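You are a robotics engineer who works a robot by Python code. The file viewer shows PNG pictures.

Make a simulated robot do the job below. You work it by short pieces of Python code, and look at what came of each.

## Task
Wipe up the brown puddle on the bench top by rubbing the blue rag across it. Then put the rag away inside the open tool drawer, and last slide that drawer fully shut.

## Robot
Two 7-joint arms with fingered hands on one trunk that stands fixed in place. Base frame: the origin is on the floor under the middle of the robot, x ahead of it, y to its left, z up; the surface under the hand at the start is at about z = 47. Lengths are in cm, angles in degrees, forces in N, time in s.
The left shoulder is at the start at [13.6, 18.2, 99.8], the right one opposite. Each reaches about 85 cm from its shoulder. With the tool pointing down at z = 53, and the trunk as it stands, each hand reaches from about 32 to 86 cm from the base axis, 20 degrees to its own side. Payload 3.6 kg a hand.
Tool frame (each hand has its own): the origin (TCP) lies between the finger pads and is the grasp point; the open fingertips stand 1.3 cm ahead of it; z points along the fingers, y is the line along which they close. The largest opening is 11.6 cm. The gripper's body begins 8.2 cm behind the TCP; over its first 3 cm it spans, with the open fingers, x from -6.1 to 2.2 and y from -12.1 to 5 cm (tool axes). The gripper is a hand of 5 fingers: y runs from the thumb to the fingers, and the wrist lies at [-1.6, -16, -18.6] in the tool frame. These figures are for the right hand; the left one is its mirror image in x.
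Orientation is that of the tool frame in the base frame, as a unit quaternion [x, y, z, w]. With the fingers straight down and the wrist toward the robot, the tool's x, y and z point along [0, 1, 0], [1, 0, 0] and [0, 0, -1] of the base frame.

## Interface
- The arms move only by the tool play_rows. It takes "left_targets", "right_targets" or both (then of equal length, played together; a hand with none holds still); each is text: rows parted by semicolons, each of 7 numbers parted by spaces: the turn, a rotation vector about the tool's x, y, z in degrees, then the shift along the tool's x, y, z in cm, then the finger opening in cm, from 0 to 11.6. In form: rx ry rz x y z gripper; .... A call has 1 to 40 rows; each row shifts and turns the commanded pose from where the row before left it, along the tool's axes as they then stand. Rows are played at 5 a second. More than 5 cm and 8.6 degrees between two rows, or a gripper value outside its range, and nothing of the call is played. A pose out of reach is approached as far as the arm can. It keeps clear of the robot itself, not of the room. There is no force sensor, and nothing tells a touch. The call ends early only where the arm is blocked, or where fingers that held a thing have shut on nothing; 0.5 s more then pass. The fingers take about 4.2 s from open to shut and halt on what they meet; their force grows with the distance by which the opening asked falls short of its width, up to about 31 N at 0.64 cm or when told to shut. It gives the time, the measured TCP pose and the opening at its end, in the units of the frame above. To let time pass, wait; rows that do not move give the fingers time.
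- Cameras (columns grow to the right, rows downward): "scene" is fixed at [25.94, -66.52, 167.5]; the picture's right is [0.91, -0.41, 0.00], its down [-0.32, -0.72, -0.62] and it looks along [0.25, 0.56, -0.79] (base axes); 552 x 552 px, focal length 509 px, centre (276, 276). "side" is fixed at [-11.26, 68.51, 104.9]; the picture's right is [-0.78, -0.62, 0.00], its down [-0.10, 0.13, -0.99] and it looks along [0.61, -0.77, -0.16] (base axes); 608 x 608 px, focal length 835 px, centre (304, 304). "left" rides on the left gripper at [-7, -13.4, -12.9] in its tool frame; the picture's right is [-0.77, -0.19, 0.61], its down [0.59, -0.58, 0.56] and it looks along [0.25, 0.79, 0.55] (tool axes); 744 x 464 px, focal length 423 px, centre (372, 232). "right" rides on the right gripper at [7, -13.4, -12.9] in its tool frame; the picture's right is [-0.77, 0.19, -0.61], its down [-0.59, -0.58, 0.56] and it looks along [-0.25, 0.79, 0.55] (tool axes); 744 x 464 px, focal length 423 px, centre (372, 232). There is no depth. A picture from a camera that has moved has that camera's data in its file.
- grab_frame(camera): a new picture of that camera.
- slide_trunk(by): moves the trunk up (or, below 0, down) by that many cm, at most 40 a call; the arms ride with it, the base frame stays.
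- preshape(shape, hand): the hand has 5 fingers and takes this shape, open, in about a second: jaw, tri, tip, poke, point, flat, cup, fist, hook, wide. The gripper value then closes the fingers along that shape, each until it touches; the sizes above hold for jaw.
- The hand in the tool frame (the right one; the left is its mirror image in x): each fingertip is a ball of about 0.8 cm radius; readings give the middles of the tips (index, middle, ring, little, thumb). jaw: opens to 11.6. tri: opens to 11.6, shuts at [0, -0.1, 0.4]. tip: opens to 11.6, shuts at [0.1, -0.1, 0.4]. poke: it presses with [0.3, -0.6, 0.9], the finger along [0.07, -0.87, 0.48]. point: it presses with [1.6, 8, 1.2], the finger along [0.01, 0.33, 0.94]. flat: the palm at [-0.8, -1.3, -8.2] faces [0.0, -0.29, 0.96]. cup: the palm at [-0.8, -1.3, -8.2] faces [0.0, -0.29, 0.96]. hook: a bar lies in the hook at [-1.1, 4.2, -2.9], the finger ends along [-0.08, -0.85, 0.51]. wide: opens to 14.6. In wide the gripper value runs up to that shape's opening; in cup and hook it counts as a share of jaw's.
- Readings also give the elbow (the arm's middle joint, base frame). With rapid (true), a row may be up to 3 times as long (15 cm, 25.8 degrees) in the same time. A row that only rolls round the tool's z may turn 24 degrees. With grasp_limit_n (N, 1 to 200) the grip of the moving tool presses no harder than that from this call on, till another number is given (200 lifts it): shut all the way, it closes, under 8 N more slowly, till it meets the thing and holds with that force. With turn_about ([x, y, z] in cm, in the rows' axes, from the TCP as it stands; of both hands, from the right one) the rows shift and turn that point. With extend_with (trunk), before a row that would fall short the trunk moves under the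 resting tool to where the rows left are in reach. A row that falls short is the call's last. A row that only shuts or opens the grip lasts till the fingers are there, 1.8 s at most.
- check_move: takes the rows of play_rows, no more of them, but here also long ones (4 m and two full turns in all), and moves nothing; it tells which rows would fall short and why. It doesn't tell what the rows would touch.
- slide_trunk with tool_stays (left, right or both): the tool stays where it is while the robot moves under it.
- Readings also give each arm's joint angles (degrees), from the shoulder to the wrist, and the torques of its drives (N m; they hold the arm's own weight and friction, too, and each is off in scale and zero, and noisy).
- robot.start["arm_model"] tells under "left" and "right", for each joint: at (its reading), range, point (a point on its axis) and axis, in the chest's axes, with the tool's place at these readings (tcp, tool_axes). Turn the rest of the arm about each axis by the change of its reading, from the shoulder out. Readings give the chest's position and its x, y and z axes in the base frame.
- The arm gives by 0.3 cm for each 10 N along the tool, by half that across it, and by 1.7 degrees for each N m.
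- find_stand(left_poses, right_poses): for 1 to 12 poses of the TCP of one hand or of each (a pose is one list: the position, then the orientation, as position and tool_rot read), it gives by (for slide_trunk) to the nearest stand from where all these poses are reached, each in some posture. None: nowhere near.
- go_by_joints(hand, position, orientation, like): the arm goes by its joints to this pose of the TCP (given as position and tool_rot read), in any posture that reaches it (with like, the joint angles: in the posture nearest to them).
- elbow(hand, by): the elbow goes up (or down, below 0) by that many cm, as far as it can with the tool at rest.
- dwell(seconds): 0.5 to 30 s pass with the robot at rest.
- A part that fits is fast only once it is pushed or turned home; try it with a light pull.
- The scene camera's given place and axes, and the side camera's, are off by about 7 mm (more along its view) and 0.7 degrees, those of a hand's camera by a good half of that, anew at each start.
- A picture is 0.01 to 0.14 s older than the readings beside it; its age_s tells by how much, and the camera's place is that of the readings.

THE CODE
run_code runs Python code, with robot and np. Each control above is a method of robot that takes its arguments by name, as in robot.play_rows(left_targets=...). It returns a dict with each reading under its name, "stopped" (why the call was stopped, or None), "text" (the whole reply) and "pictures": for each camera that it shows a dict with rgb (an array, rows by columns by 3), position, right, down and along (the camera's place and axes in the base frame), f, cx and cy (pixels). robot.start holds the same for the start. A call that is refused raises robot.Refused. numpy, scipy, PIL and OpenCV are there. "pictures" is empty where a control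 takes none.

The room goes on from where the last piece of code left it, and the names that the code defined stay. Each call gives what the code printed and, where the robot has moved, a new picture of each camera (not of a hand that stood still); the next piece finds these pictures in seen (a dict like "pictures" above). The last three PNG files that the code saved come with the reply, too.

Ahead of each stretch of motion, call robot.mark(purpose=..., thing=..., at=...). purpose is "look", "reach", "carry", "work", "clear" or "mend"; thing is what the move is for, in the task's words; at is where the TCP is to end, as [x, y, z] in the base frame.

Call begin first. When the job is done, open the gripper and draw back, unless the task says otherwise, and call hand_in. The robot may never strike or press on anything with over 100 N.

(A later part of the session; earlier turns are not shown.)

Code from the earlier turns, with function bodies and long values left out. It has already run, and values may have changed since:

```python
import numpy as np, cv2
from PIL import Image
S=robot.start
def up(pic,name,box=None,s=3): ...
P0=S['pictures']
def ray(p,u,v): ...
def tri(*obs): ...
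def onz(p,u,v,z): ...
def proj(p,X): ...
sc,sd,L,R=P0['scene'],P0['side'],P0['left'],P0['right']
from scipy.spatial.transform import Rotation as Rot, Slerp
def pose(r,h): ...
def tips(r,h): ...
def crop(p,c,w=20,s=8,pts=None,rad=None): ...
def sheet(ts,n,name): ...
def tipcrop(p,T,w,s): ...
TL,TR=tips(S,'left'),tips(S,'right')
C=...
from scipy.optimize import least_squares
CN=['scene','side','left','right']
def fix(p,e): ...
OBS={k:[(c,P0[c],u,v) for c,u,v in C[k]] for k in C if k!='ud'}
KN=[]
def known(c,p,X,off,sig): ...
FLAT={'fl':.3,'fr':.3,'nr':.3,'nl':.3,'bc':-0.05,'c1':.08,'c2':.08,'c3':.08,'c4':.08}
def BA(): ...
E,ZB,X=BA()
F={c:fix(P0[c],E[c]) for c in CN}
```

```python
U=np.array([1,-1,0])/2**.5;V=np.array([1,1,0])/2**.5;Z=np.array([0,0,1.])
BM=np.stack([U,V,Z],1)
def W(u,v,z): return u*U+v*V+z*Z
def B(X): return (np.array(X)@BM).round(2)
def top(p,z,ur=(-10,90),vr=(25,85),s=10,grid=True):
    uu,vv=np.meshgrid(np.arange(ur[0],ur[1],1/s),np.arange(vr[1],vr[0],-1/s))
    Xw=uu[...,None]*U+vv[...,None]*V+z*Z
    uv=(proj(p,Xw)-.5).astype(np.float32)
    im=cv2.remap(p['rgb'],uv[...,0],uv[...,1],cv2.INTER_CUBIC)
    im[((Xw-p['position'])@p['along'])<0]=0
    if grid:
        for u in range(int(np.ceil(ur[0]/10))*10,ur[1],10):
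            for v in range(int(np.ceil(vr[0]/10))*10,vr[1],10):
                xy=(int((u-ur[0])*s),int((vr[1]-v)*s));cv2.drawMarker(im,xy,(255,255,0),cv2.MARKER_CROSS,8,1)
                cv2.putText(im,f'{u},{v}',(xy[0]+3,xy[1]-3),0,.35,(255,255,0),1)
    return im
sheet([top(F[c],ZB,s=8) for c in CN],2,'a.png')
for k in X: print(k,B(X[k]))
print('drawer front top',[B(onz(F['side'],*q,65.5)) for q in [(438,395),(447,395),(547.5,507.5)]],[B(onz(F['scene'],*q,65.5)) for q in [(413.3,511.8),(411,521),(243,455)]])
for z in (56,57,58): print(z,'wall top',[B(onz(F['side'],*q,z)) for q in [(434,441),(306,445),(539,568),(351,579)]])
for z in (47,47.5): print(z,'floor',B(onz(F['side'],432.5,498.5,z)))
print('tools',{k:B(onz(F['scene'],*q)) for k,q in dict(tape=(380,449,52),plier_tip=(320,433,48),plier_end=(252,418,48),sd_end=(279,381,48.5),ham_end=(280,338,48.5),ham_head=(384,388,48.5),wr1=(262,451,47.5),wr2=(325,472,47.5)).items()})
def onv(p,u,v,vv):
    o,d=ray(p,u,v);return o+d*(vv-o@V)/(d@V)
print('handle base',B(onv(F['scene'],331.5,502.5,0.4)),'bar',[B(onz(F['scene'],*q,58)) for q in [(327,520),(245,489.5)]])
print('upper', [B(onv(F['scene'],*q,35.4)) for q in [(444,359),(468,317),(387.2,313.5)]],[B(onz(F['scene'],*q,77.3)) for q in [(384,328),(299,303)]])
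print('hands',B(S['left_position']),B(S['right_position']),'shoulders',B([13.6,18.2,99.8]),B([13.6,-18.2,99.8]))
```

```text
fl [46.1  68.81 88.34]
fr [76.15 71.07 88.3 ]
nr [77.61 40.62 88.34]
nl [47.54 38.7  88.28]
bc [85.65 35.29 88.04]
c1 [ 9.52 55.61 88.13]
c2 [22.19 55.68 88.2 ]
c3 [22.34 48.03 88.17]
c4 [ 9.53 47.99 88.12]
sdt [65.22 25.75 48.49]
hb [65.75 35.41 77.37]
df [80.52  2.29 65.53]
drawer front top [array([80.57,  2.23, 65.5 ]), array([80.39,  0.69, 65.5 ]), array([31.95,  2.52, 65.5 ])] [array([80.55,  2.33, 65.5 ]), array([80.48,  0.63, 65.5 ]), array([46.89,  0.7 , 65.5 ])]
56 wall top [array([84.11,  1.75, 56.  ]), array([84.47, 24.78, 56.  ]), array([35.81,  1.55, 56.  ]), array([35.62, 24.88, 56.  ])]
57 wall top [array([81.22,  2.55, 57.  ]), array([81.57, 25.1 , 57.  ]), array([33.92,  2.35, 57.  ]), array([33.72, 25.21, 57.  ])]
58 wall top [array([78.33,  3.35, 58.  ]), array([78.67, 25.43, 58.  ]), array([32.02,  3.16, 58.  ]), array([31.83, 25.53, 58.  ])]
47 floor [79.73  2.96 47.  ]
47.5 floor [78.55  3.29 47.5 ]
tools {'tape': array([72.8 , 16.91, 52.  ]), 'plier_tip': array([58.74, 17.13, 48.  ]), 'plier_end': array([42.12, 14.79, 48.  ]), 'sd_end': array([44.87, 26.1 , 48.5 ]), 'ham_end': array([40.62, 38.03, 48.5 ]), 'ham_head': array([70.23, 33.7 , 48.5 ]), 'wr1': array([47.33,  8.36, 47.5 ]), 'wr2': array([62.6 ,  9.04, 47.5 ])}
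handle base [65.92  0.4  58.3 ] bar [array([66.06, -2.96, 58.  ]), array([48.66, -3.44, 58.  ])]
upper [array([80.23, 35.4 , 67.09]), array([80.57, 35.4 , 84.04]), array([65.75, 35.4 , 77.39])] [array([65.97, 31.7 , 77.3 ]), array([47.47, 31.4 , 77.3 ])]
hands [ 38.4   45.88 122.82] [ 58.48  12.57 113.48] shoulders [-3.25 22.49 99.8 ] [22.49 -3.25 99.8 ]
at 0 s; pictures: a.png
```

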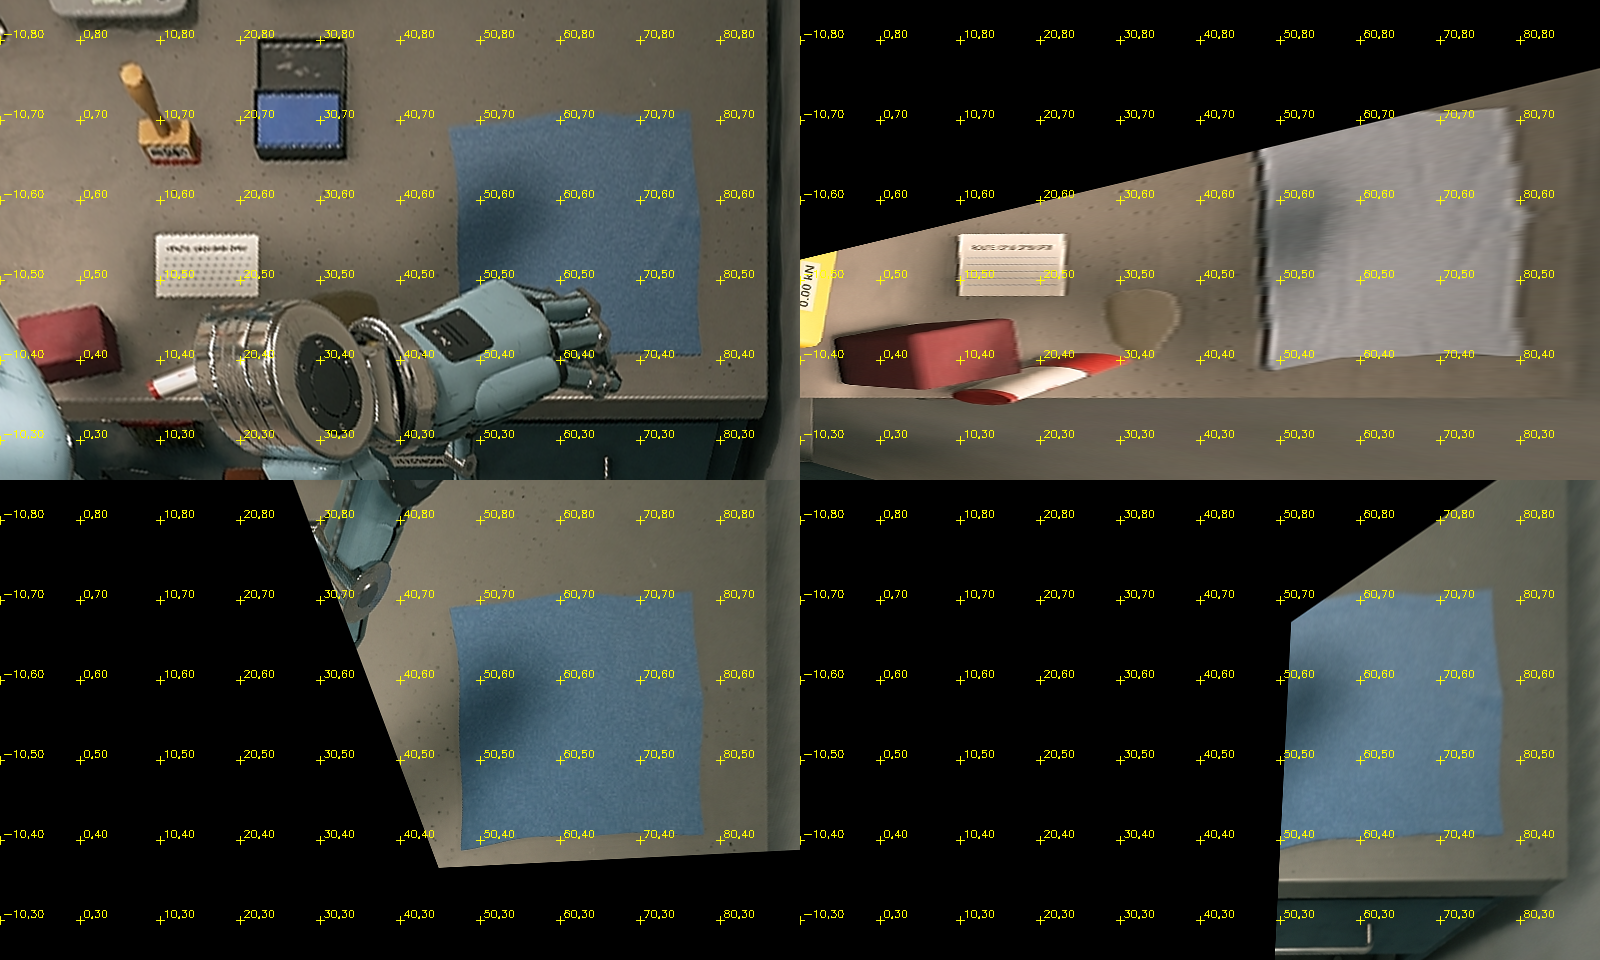

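```python
print('marker',B(onz(F['side'],220,335,ZB+.9)),B(onz(F['side'],276,363,ZB+.9)),B(tri((F['scene'],142,207),(F['side'],276,363))[0]))
R0=Rot.from_matrix(np.array([[0,1,0],[1,0,0],[0,0,-1.]]).T)
def ori(yaw,pitch=0,roll=0):
    # yaw about base z; pitch>0 swings the fingers forward (away from the wrist)
    return Rot.from_euler('z',yaw,degrees=True)*R0*Rot.from_euler('x',-pitch,degrees=True)*Rot.from_euler('y',roll,degrees=True)
CMD=dict(p=pose(S,'right')[0],Q=pose(S,'right')[1],g=11.6)
from scipy.interpolate import PchipInterpolator
def plan(wps,step=3.5,rstep=6.5,ease=True,start=None):
    c=start or CMD
    ps=np.array([c['p']]+[w[0] for w in wps]);Qs=Rot.concatenate([c['Q']]+[w[1] for w in wps]);gs=[c['g']]+[w[2] for w in wps]
    d=np.maximum(np.maximum(np.linalg.norm(np.diff(ps,axis=0),axis=1)/step,np.degrees((Qs[:-1].inv()*Qs[1:]).magnitude())/rstep),1e-3)
    s=np.r_[0,np.cumsum(d)];n=int(np.ceil(s[-1]))+(2 if ease else 0)
    w=np.ones(n)
    if ease and n>=4: w[0]=w[-1]=.3;w[1]=w[-2]=.7
    t=np.minimum(np.cumsum(w)/w.sum()*s[-1],s[-1])
    P=PchipInterpolator(s,ps@BM)(t)@BM.T;Q=Slerp(s,Qs)(t);G=np.interp(t,s,gs)
    return [(P[i],Q[i],G[i]) for i in range(n)]
def rows(tr,start=None):
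    c=start or CMD;p,Q=c['p'],c['Q'];out=[]
    for p2,Q2,g in tr:
        rv=np.degrees((Q.inv()*Q2).as_rotvec());sh=Q.inv().apply(p2-p)
        out.append(' '.join(f'{x:.3f}' for x in [*rv,*sh,g]));p,Q=p2,Q2
    return '; '.join(out)
LOG=[]
def show(r):
    p,Q=pose(r,'right')
    print('t',r['t'],'stop',r['stopped'],'uvz',B(p),'cmd',B(CMD['p']),'rot err',np.degrees((CMD['Q'].inv()*Q).as_rotvec()),'gap',r['right_finger_gap'])
    print('  q',r['right_joint angles'],'tau',r['right_joint torques'],'elbow',B(r['right_elbow']),'chest',r['chest position'])
def play(tr,**k):
    r=robot.play_rows(right_targets=rows(tr),**k);LOG.append(r)
    CMD.update(p=tr[-1][0],Q=tr[-1][1],g=tr[-1][2]);show(r);return r
def chk(tr): print(robot.check_move(right_targets=rows(tr))['text'])
G=(50.8,53.6)
tr=plan([(W(53,42,100),ori(35),11.6),(W(*G,93),ori(45),11.6)],step=4)
print(len(tr));chk(tr)
chk([(W(*G,93),ori(45),11.6),(W(*G,89.3),ori(45),11.6),(W(30,45,89.4),ori(45),0),(W(55,45,105),ori(45),0),(W(58,18,112),ori(35),0),(W(60,18,80),ori(35),0),(W(46,18,55),ori(35),0),(W(46,12,75),ori(35),0),(W(57,-8,72),ori(25,20),0),(W(57,-8,60),ori(25,20),0),(W(57,32,60),ori(45,30),0)])
```

```text
marker [20.96 40.04 88.95] [ 9.11 35.69 88.95] [ 9.33 35.64 88.86]
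14
every row is in reach
right fingertips at the last pose, as now bent (base frame): [[77.9, 7.2, 92.6], [79.2, 5.9, 92.6], [80.5, 4.6, 93.1], [81.6, 3.5, 95.1], [69.1, -2.8, 92.6]]
every row is in reach
right fingertips at the last pose, as now bent (base frame): [[66.6, -12.8, 62.9], [67.9, -14.2, 62.9], [69.0, -15.6, 63.3], [69.4, -17.5, 65.1], [59.0, -21.6, 56.3]]
at 0 s; pictures: scene, side
```

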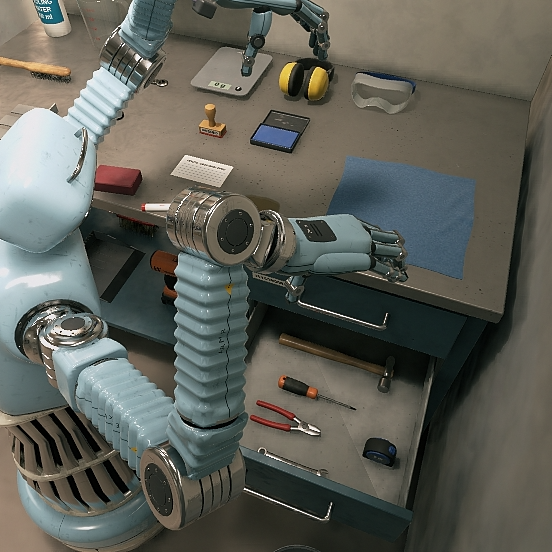

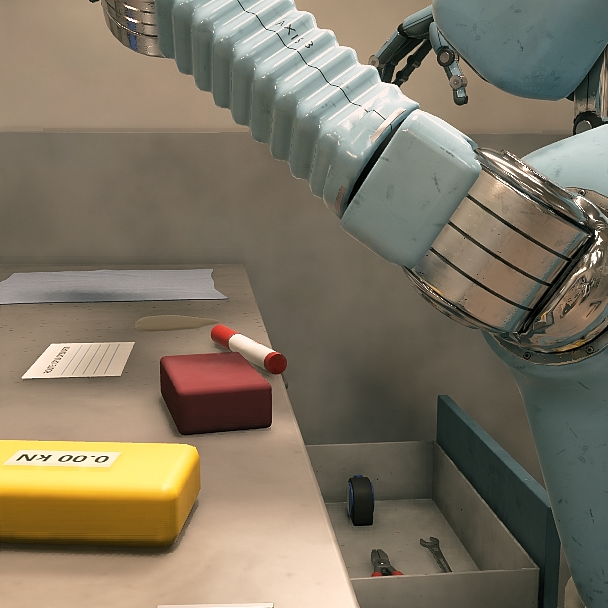

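```python
G=(51.2,53.6)
robot.mark(purpose='reach',thing='blue rag',at=W(*G,89.4).tolist())
r=play(plan([(W(53,42,100),ori(35),11.6),(W(*G,92),ori(45),11.6)],step=4))
print(r['text'],r['pictures'].keys())
```

```text
t 3.3 stop None uvz [51.22 53.48 92.1 ] cmd [51.2 53.6 92. ] rot err [ 0.26  0.02 -0.23] gap 11.59
  q [97.0, 40.9, -38.5, 71.4, 74.2, -70.6, 0.4] tau [19.46, 5.75, 6.13, 4.01, -0.01, 1.5, 0.31] elbow [50.37 11.79 97.68] chest [9.36, 0.02, 97.68]
t: 3.3
left_position: [59.59, 5.31, 122.8]
left_tool_rot: [0.707, 0.707, 0.0, -0.002]
left_finger_gap: 11.59
left_shape: jaw
left_fingertips: [[-0.92, 6.62, 0.48], [0.97, 6.59, 0.45], [2.78, 6.56, 0.0], [4.42, 6.61, -1.96], [0.05, -6.74, 0.47]]
left_joint angles: [138.3, 45.3, -41.5, 70.1, 64.1, -115.2, 45.1]
left_joint torques: [10.38, 4.39, 6.46, -1.04, -1.18, 1.21, 0.0]
left_elbow: [37.99, 23.99, 118.57]
right_position: [74.03, 1.6, 92.1]
right_tool_rot: [0.381, 0.925, -0.002, -0.001]
right_finger_gap: 11.59
right_shape: jaw
right_fingertips: [[0.96, 6.59, 0.54], [-0.98, 6.62, 0.49], [-2.83, 6.59, 0.02], [-4.39, 6.61, -2.0], [0.01, -6.62, 0.38]]
right_joint angles: [97.0, 40.9, -38.5, 71.4, 74.2, -70.6, 0.4]
right_joint torques: [19.46, 5.75, 6.13, 4.01, -0.01, 1.5, 0.31]
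right_elbow: [43.95, -27.28, 97.68]
right joints allow a turn about the tool's z of: [90.0, -30.0]
trunk travel left (down, up): [-16.9, 59.4]
chest position: [9.36, 0.02, 97.68]
chest axes: [[0.9496, 0.0001, -0.3136], [-0.0001, 1.0, 0.0], [0.3136, 0.0, 0.9496]] dict_keys([])
at 3 s; pictures: scene, right, side
```

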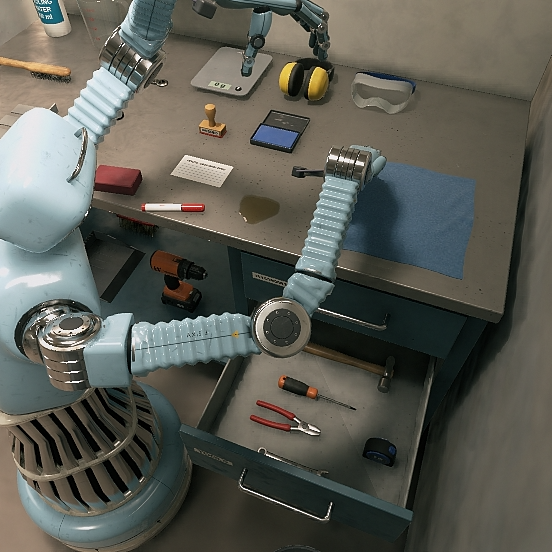

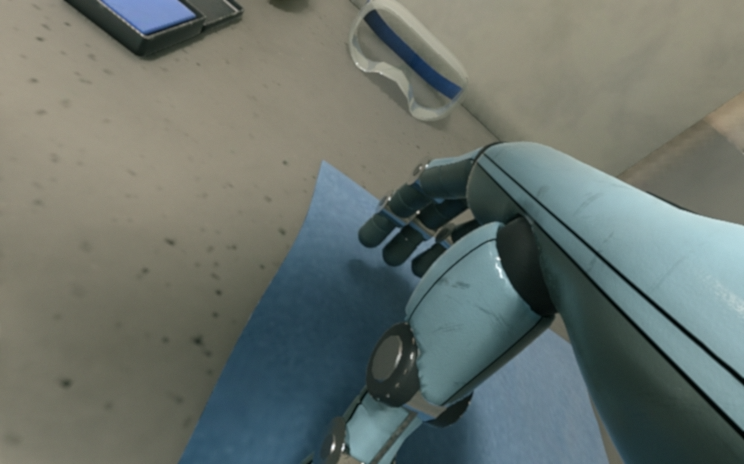

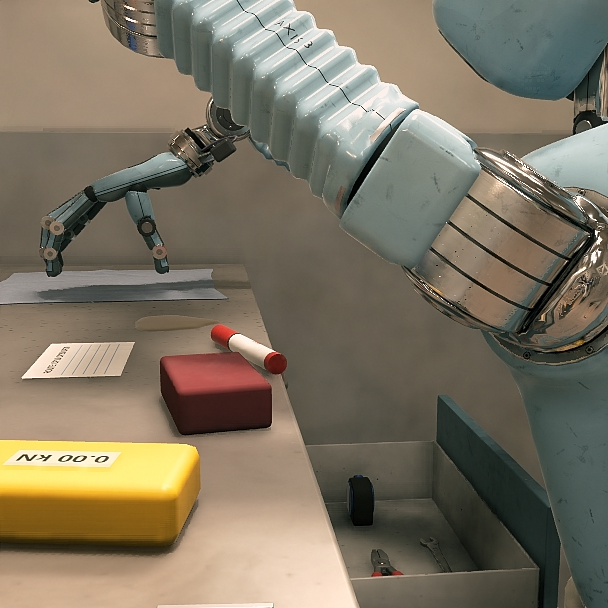

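```python
P1=dict(seen);r1=r
def FX(c): return fix(seen[c],E[c])
T1=tips(r,'right');print(B(T1))
sheet([tipcrop(FX('side'),T1,80,8)],1,'a.png')
sheet([top(FX('scene'),ZB,(5,85),(28,80),s=12),top(FX('right'),ZB+.3,(5,85),(28,80),s=12)],1,'b.png')
print(B(onz(FX('right'),323.5,160,88.3)),B(X['fl']))
print(B(tri((FX('right'),323.5,160),(F['scene'],347.2,155.5),(F['left'],434.3,362.3))[0]))
up(seen['scene'],'c.png',(160,250,480,552),s=4)
```

```text
[[50.23 60.06 91.53]
 [52.17 60.1  91.58]
 [54.02 60.08 92.05]
 [55.58 60.11 94.07]
 [51.23 46.86 91.75]]
[46.16 68.7  88.3 ] [46.1  68.81 88.34]
[46.15 68.96 88.17]
at 3 s; pictures: a.png, b.png, c.png
```

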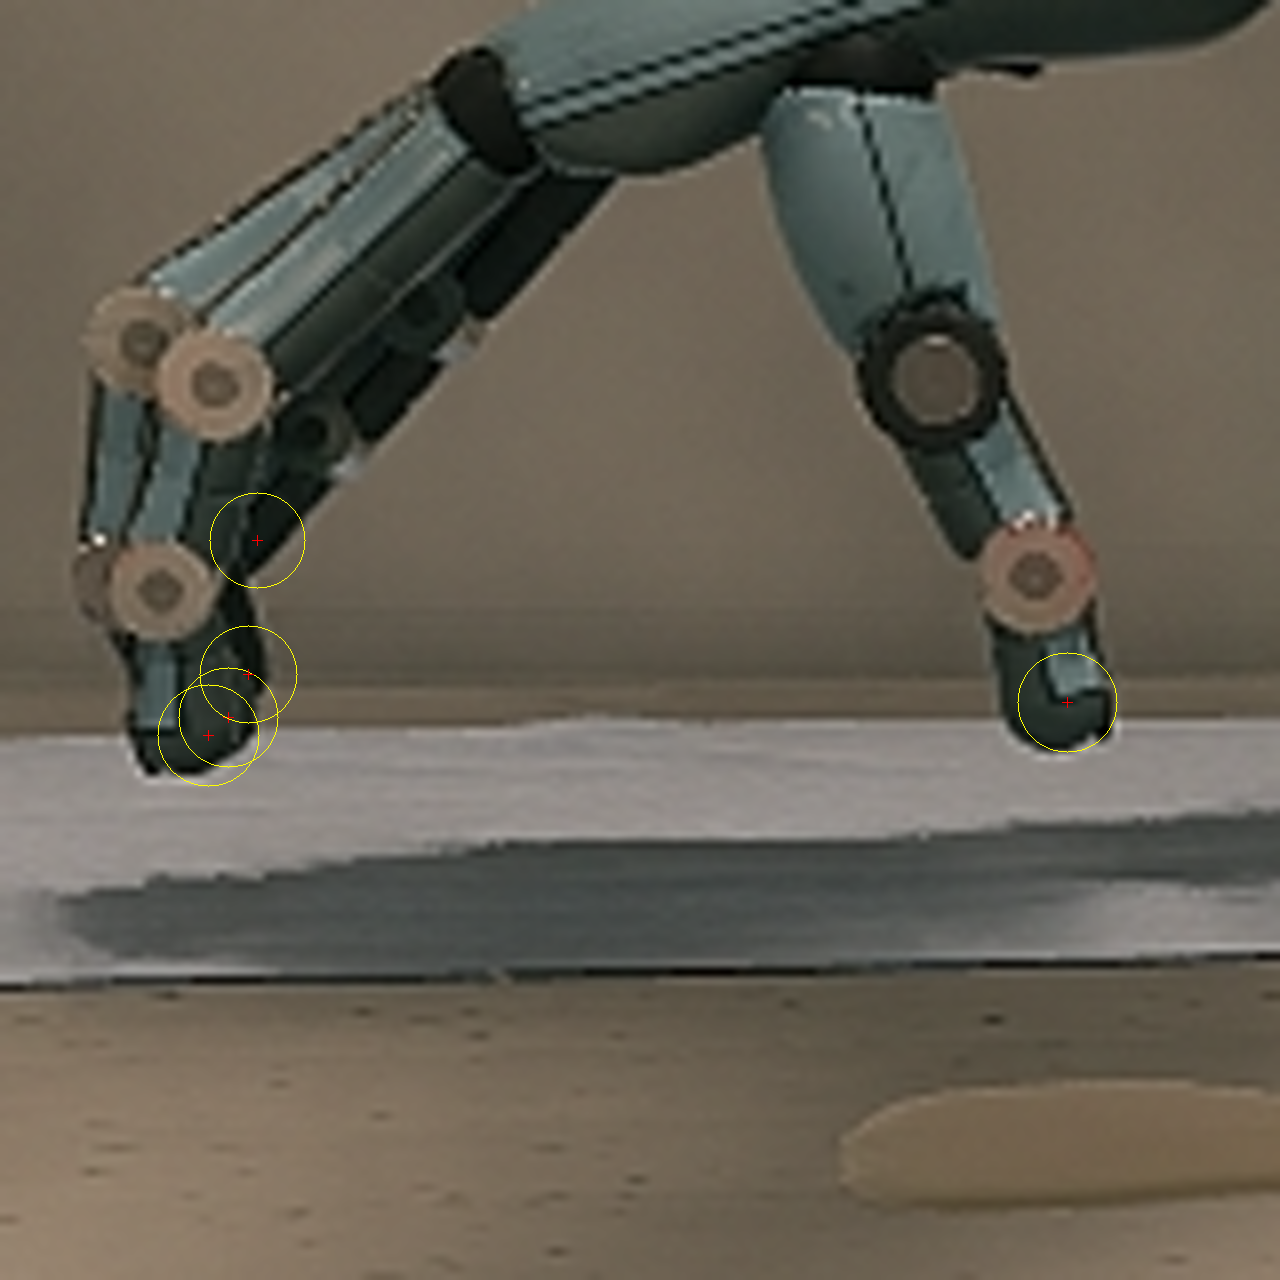

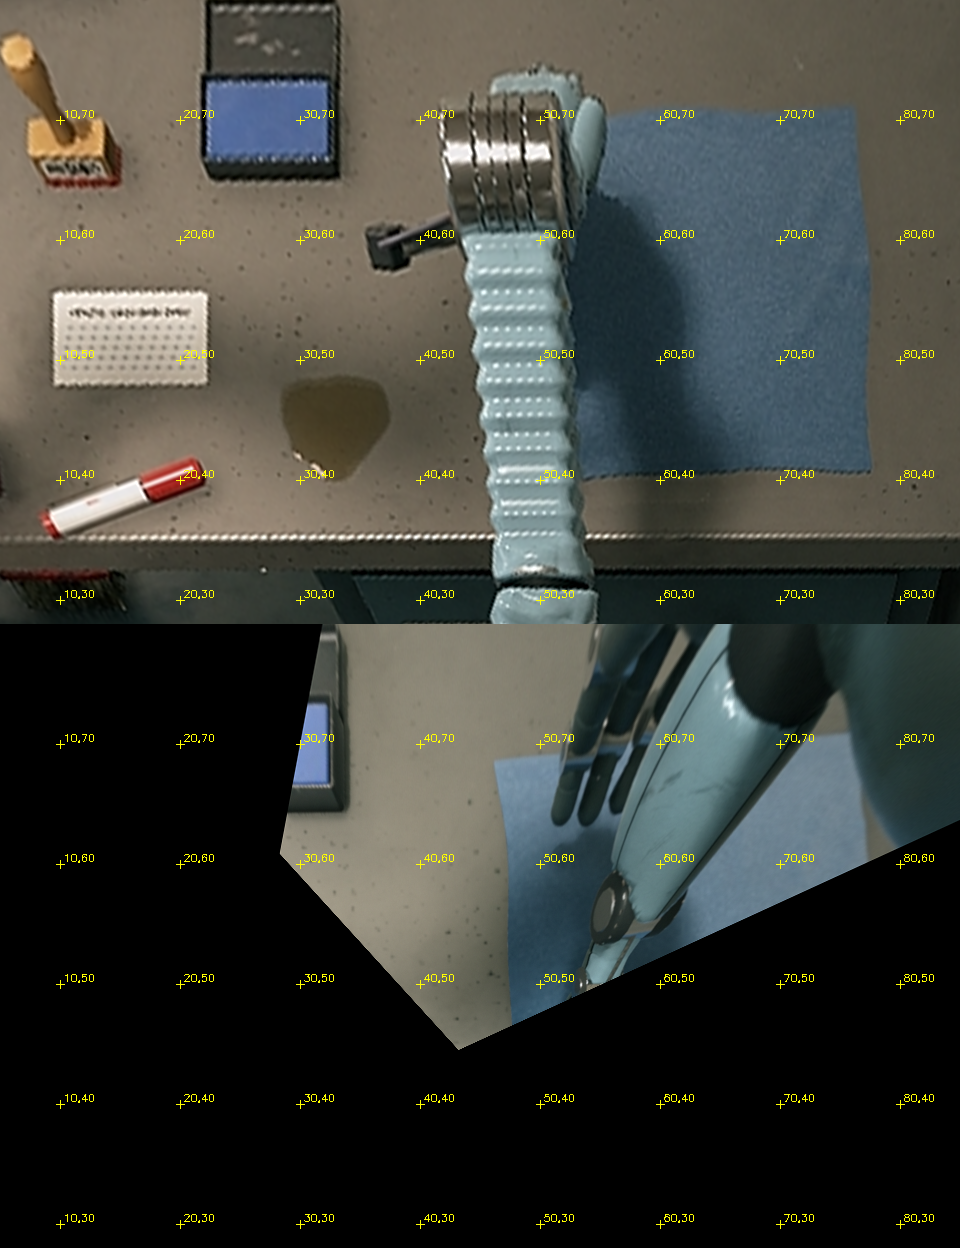

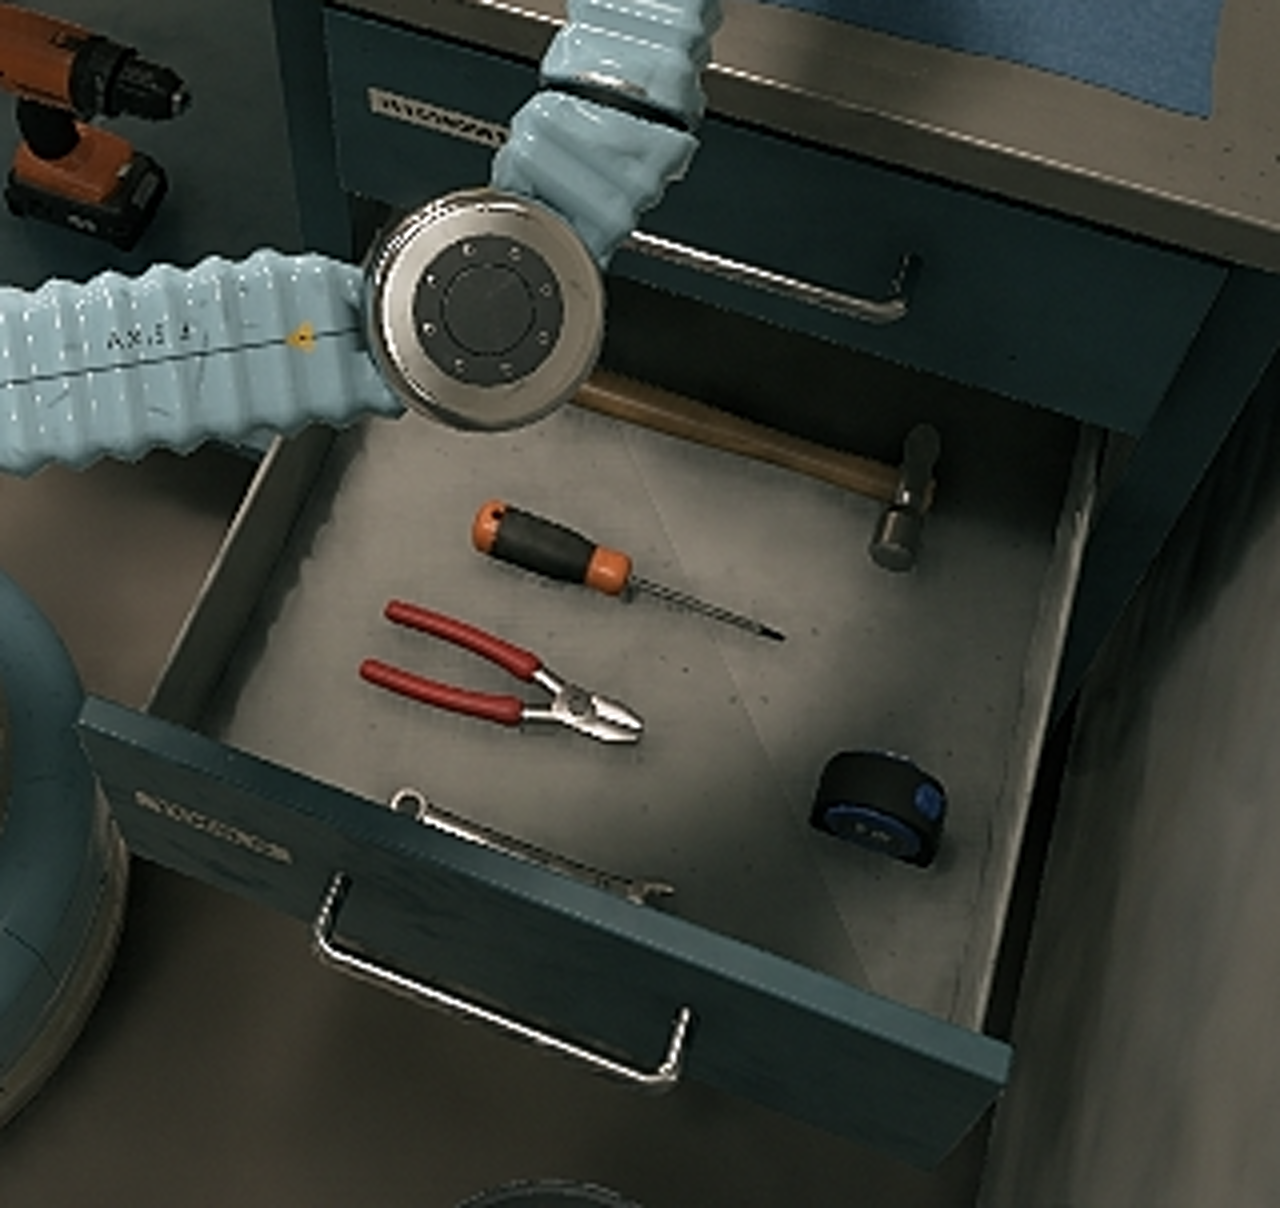

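```python
AM=S['arm_model']['right']
def fk(q,r=None):
    r=r or LOG[-1]
    Rm=np.eye(3);t=np.zeros(3);pts=[];axs=[]
    for i in range(7):
        a=np.array(AM['axis'][i]);p=np.array(AM['point'][i])
        pts.append(Rm@p+t);axs.append(Rm@a)
        Ri=Rot.from_rotvec(a/np.linalg.norm(a)*np.radians(q[i]-AM['at'][i])).as_matrix()
        t=t+Rm@(p-Ri@p);Rm=Rm@Ri
    Cx=np.array(r['chest axes']).T;cp=np.array(r['chest position'])
    return cp+Cx@(Rm@np.array(AM['tcp'])+t),Cx@Rm@np.array(AM['tool_axes']).T,cp+np.array(pts)@Cx.T,np.array(axs)@Cx.T
def force(r,ref):
    p,M,pts,axs=fk(r['right_joint angles'],r)
    J=np.cross(axs,(p-pts)/100)
    d=np.array(r['right_joint torques'])-np.array(ref['right_joint torques'])
    w=np.array([.5,.5,.7,.7,2,2,2])
    return -np.linalg.lstsq(J*w[:,None],d*w,rcond=None)[0]@BM
print(fk(r['right_joint angles'])[0],r['right_position'])
r=play([(W(*G,z),ori(45,p),11.6) for z,p in [(91,.4),(90,.8),(89.45,.8),(89.15,.8)]])
print(force(r,r1),B(tips(r,'right')))
```

```text
[73.93  1.67 92.09] [74.03, 1.6, 92.1]
t 4.4 stop None uvz [51.15 53.54 89.44] cmd [51.2  53.6  89.15] rot err [ 0.24 -0.14  0.18] gap 11.59
  q [93.1, 41.2, -38.8, 74.6, 72.0, -67.6, 1.7] tau [18.17, 4.32, 4.97, 3.87, 0.17, 0.92, 0.21] elbow [50.76 11.14 95.79] chest [9.33, 0.02, 97.69]
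[1.07 0.32 2.86] [[50.21 60.13 88.96]
 [52.15 60.16 89.02]
 [54.   60.12 89.49]
 [55.55 60.11 91.51]
 [51.12 46.92 89.  ]]
at 4 s; pictures: scene, right, side
```

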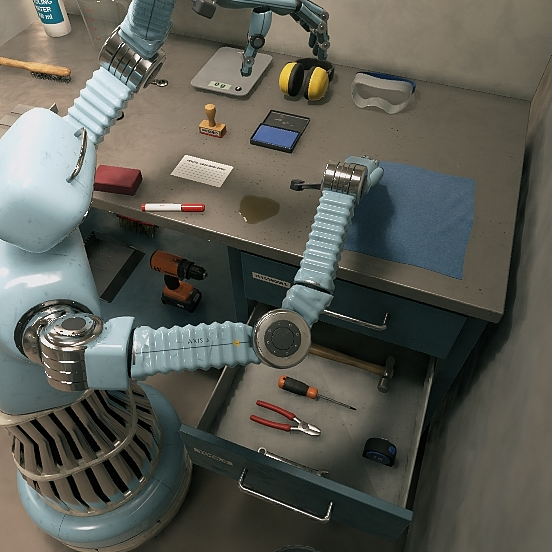

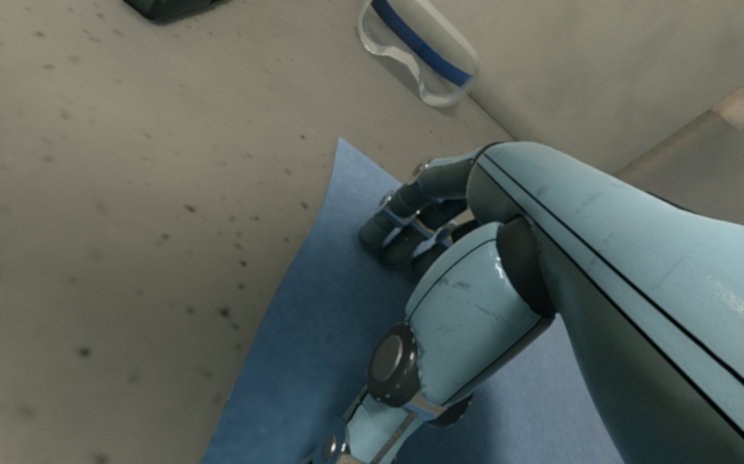

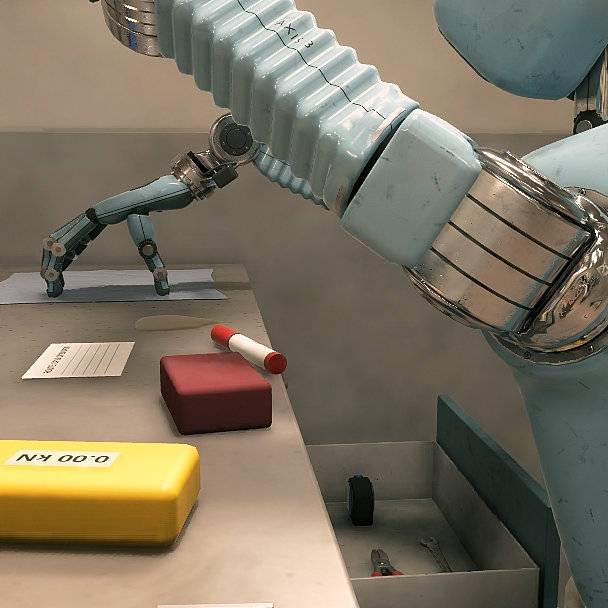

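```python
r=play([(W(*G,89.0),ori(45,.8),11.0),(W(*G,89.0),ori(45,.8),5.5),(W(*G,89.0),ori(45,.8),0)]+[(W(*G,89.0),ori(45,.8),0)]*2)
print(force(r,r1),B(tips(r,'right')),r['right_fingertips'])
```

```text
t 5.9 stop None uvz [51.17 53.69 89.21] cmd [51.2 53.6 89. ] rot err [-0.01 -0.16  0.28] gap 2.68
  q [92.9, 41.2, -38.6, 74.6, 72.0, -67.4, 1.6] tau [17.63, 5.35, 4.86, 3.76, -0.08, 1.1, 0.25] elbow [50.66 10.97 95.7 ] chest [9.33, 0.01, 97.67]
[-0.08 -0.48  3.04] [[50.39 55.56 88.93]
 [52.18 56.21 88.84]
 [53.91 57.18 89.27]
 [55.52 57.49 90.92]
 [51.15 52.38 88.9 ]] [[0.79, 1.86, 0.3], [-0.99, 2.52, 0.41], [-2.72, 3.5, 0.0], [-4.33, 3.84, -1.64], [0.02, -1.31, 0.29]]
at 6 s; pictures: scene, right, side
```

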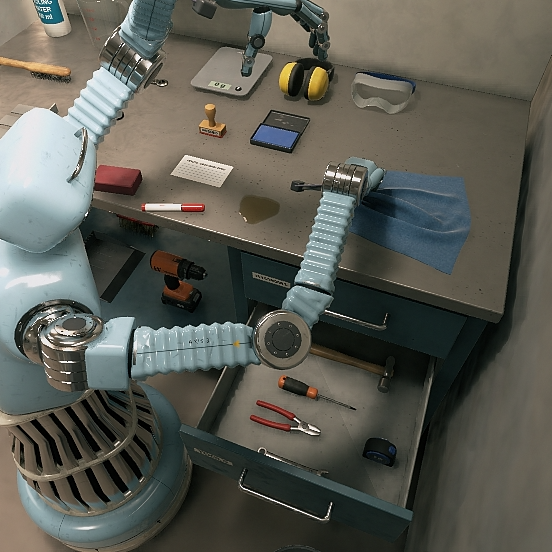

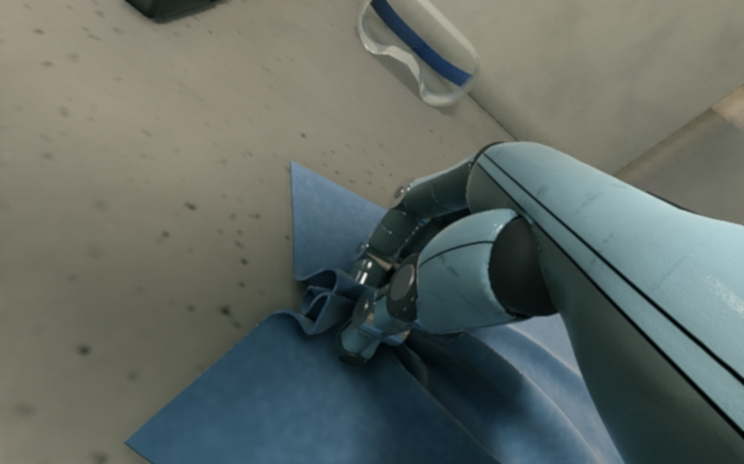

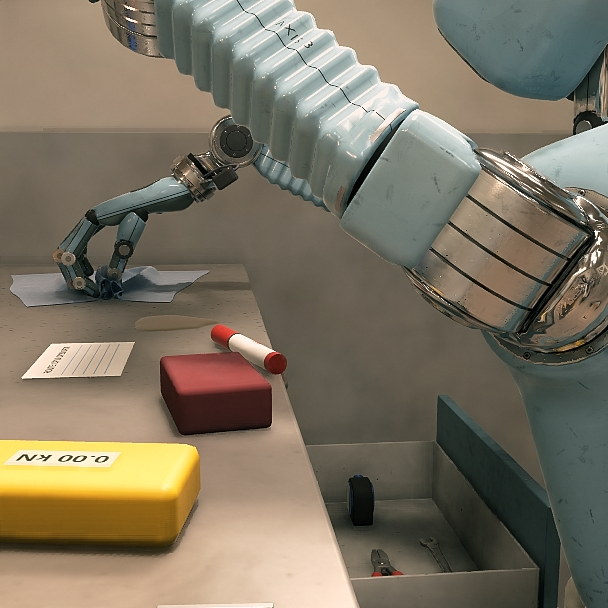

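```python
print('far corner',B(onz(FX('right'),291,160,88.3)),'near corner',B(onz(FX('right'),125,443,88.3)))
sheet([top(FX('scene'),ZB,(5,85),(28,80),s=12),top(FX('right'),ZB+.3,(5,85),(28,80),s=12)],1,'b.png')
up(seen['side'],'a.png',(0,180,260,340),s=5)
```

```text
far corner [44.27 62.01 88.3 ] near corner [45.35 45.63 88.3 ]
at 6 s; pictures: b.png, a.png
```

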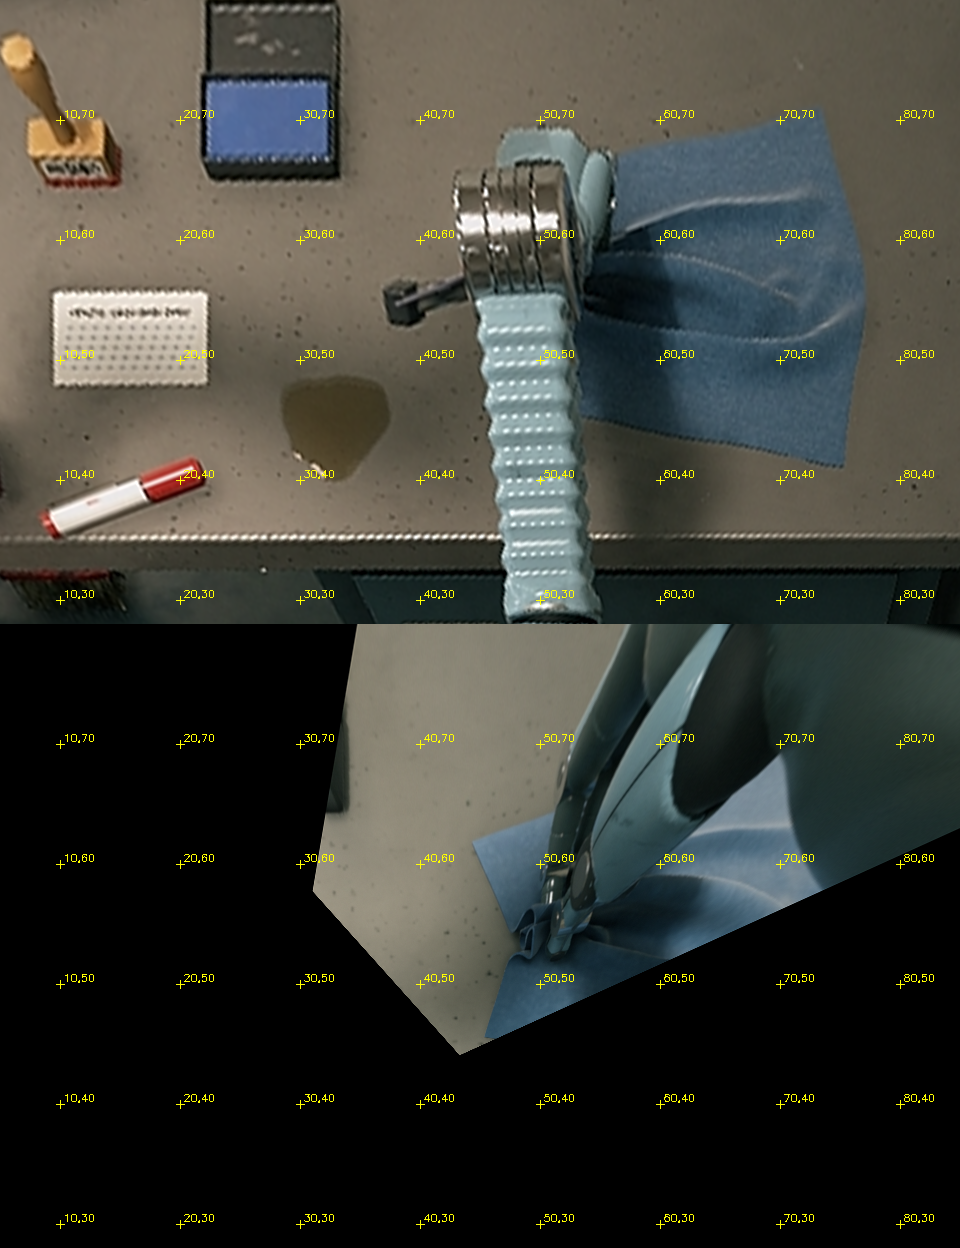

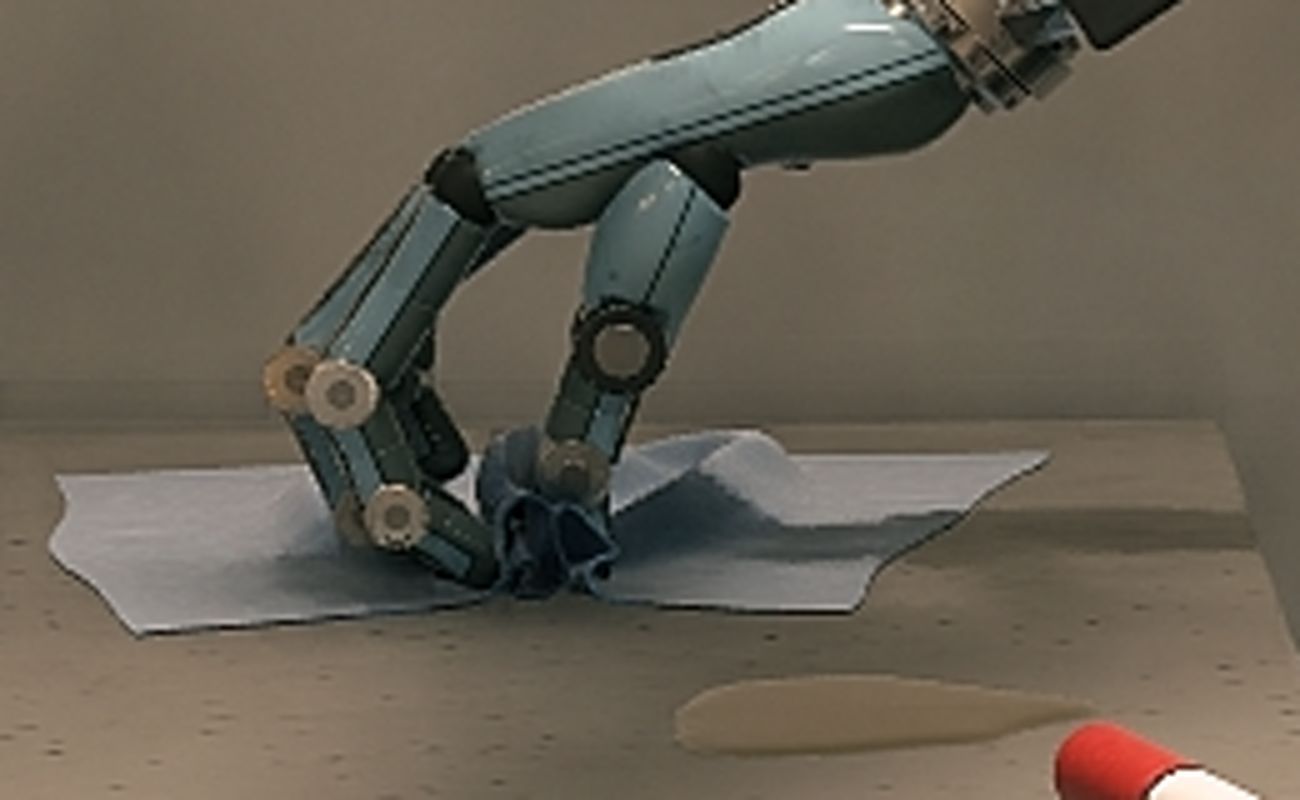

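```python
QW=ori(45,.8);ZW=88.95
robot.mark(purpose='work',thing='brown puddle',at=W(32,44.5,ZW).tolist())
r=play(plan([(W(42,46.3,ZW),QW,0),(W(32,44.5,ZW),QW,0)],step=2))
print(force(r,r1),r['right_fingertips'])
```

```text
t 9.1 stop None uvz [32.06 44.49 89.25] cmd [32.   44.5  88.95] rot err [-0.42 -0.24  0.28] gap 1.36
  q [89.6, 43.6, -41.0, 121.4, 59.3, -81.9, 43.9] tau [13.59, 2.04, 4.32, 1.99, -0.08, 0.61, 0.27] elbow [51.31  9.16 94.28] chest [9.34, 0.01, 97.68]
[-0.96 -6.62 10.05] [[0.87, 0.97, 0.27], [-0.87, 1.19, 0.34], [-2.7, 0.7, -0.04], [-4.37, 0.88, -1.64], [0.01, -0.39, 0.07]]
at 9 s; pictures: scene, right, side
```

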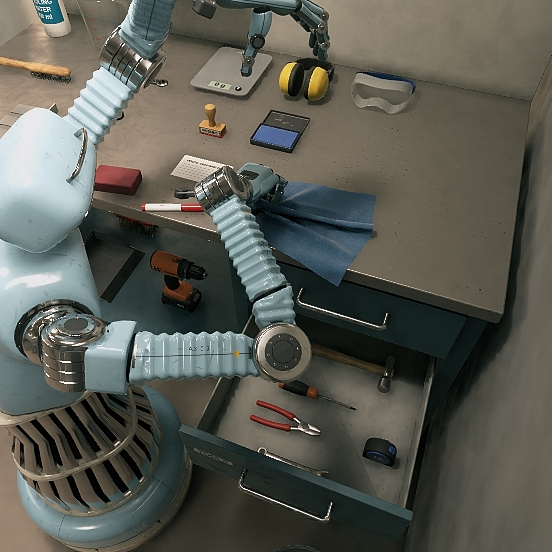

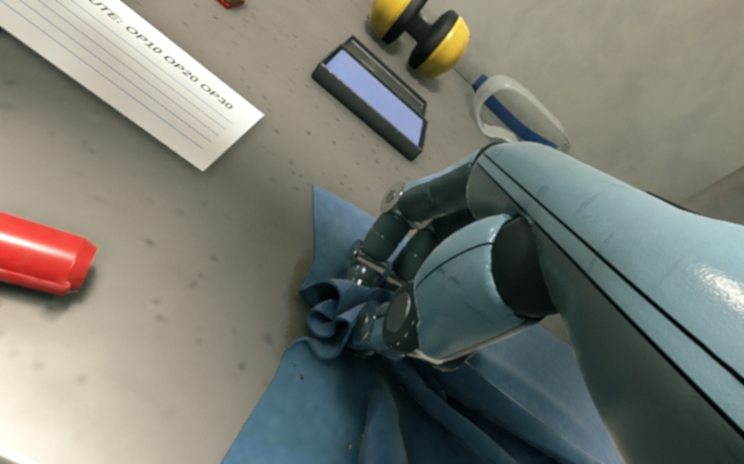

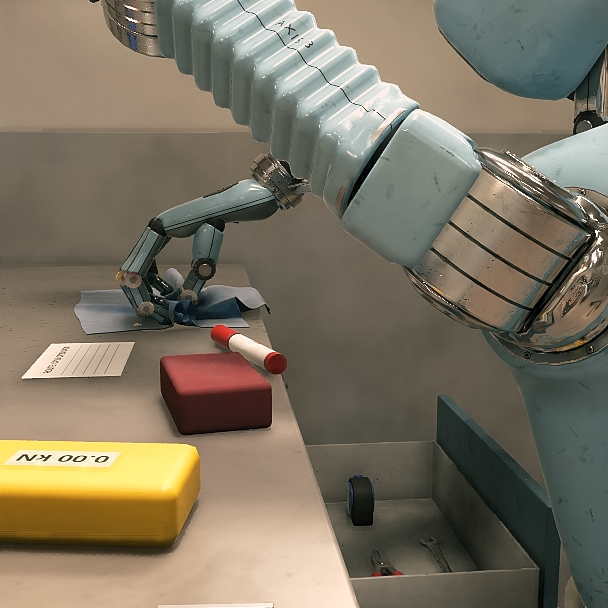

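```python
P2=dict(seen)
print('far corner',B(onz(FX('right'),313,184,88.3)),'near edge',B(onz(FX('right'),221,463,88.3)))
sheet([top(fix(P1['scene'],E['scene']),ZB,(15,50),(30,60),s=20),top(FX('right'),ZB+.1,(15,50),(30,60),s=20)],2,'b.png')
up(seen['side'],'a.png',(50,220,310,380),s=5)
up(seen['right'],'c.png',(200,160,500,464),s=4)
```

```text
far corner [26.82 52.52 88.3 ] near edge [28.74 37.16 88.3 ]
at 9 s; pictures: b.png, a.png, c.png
```

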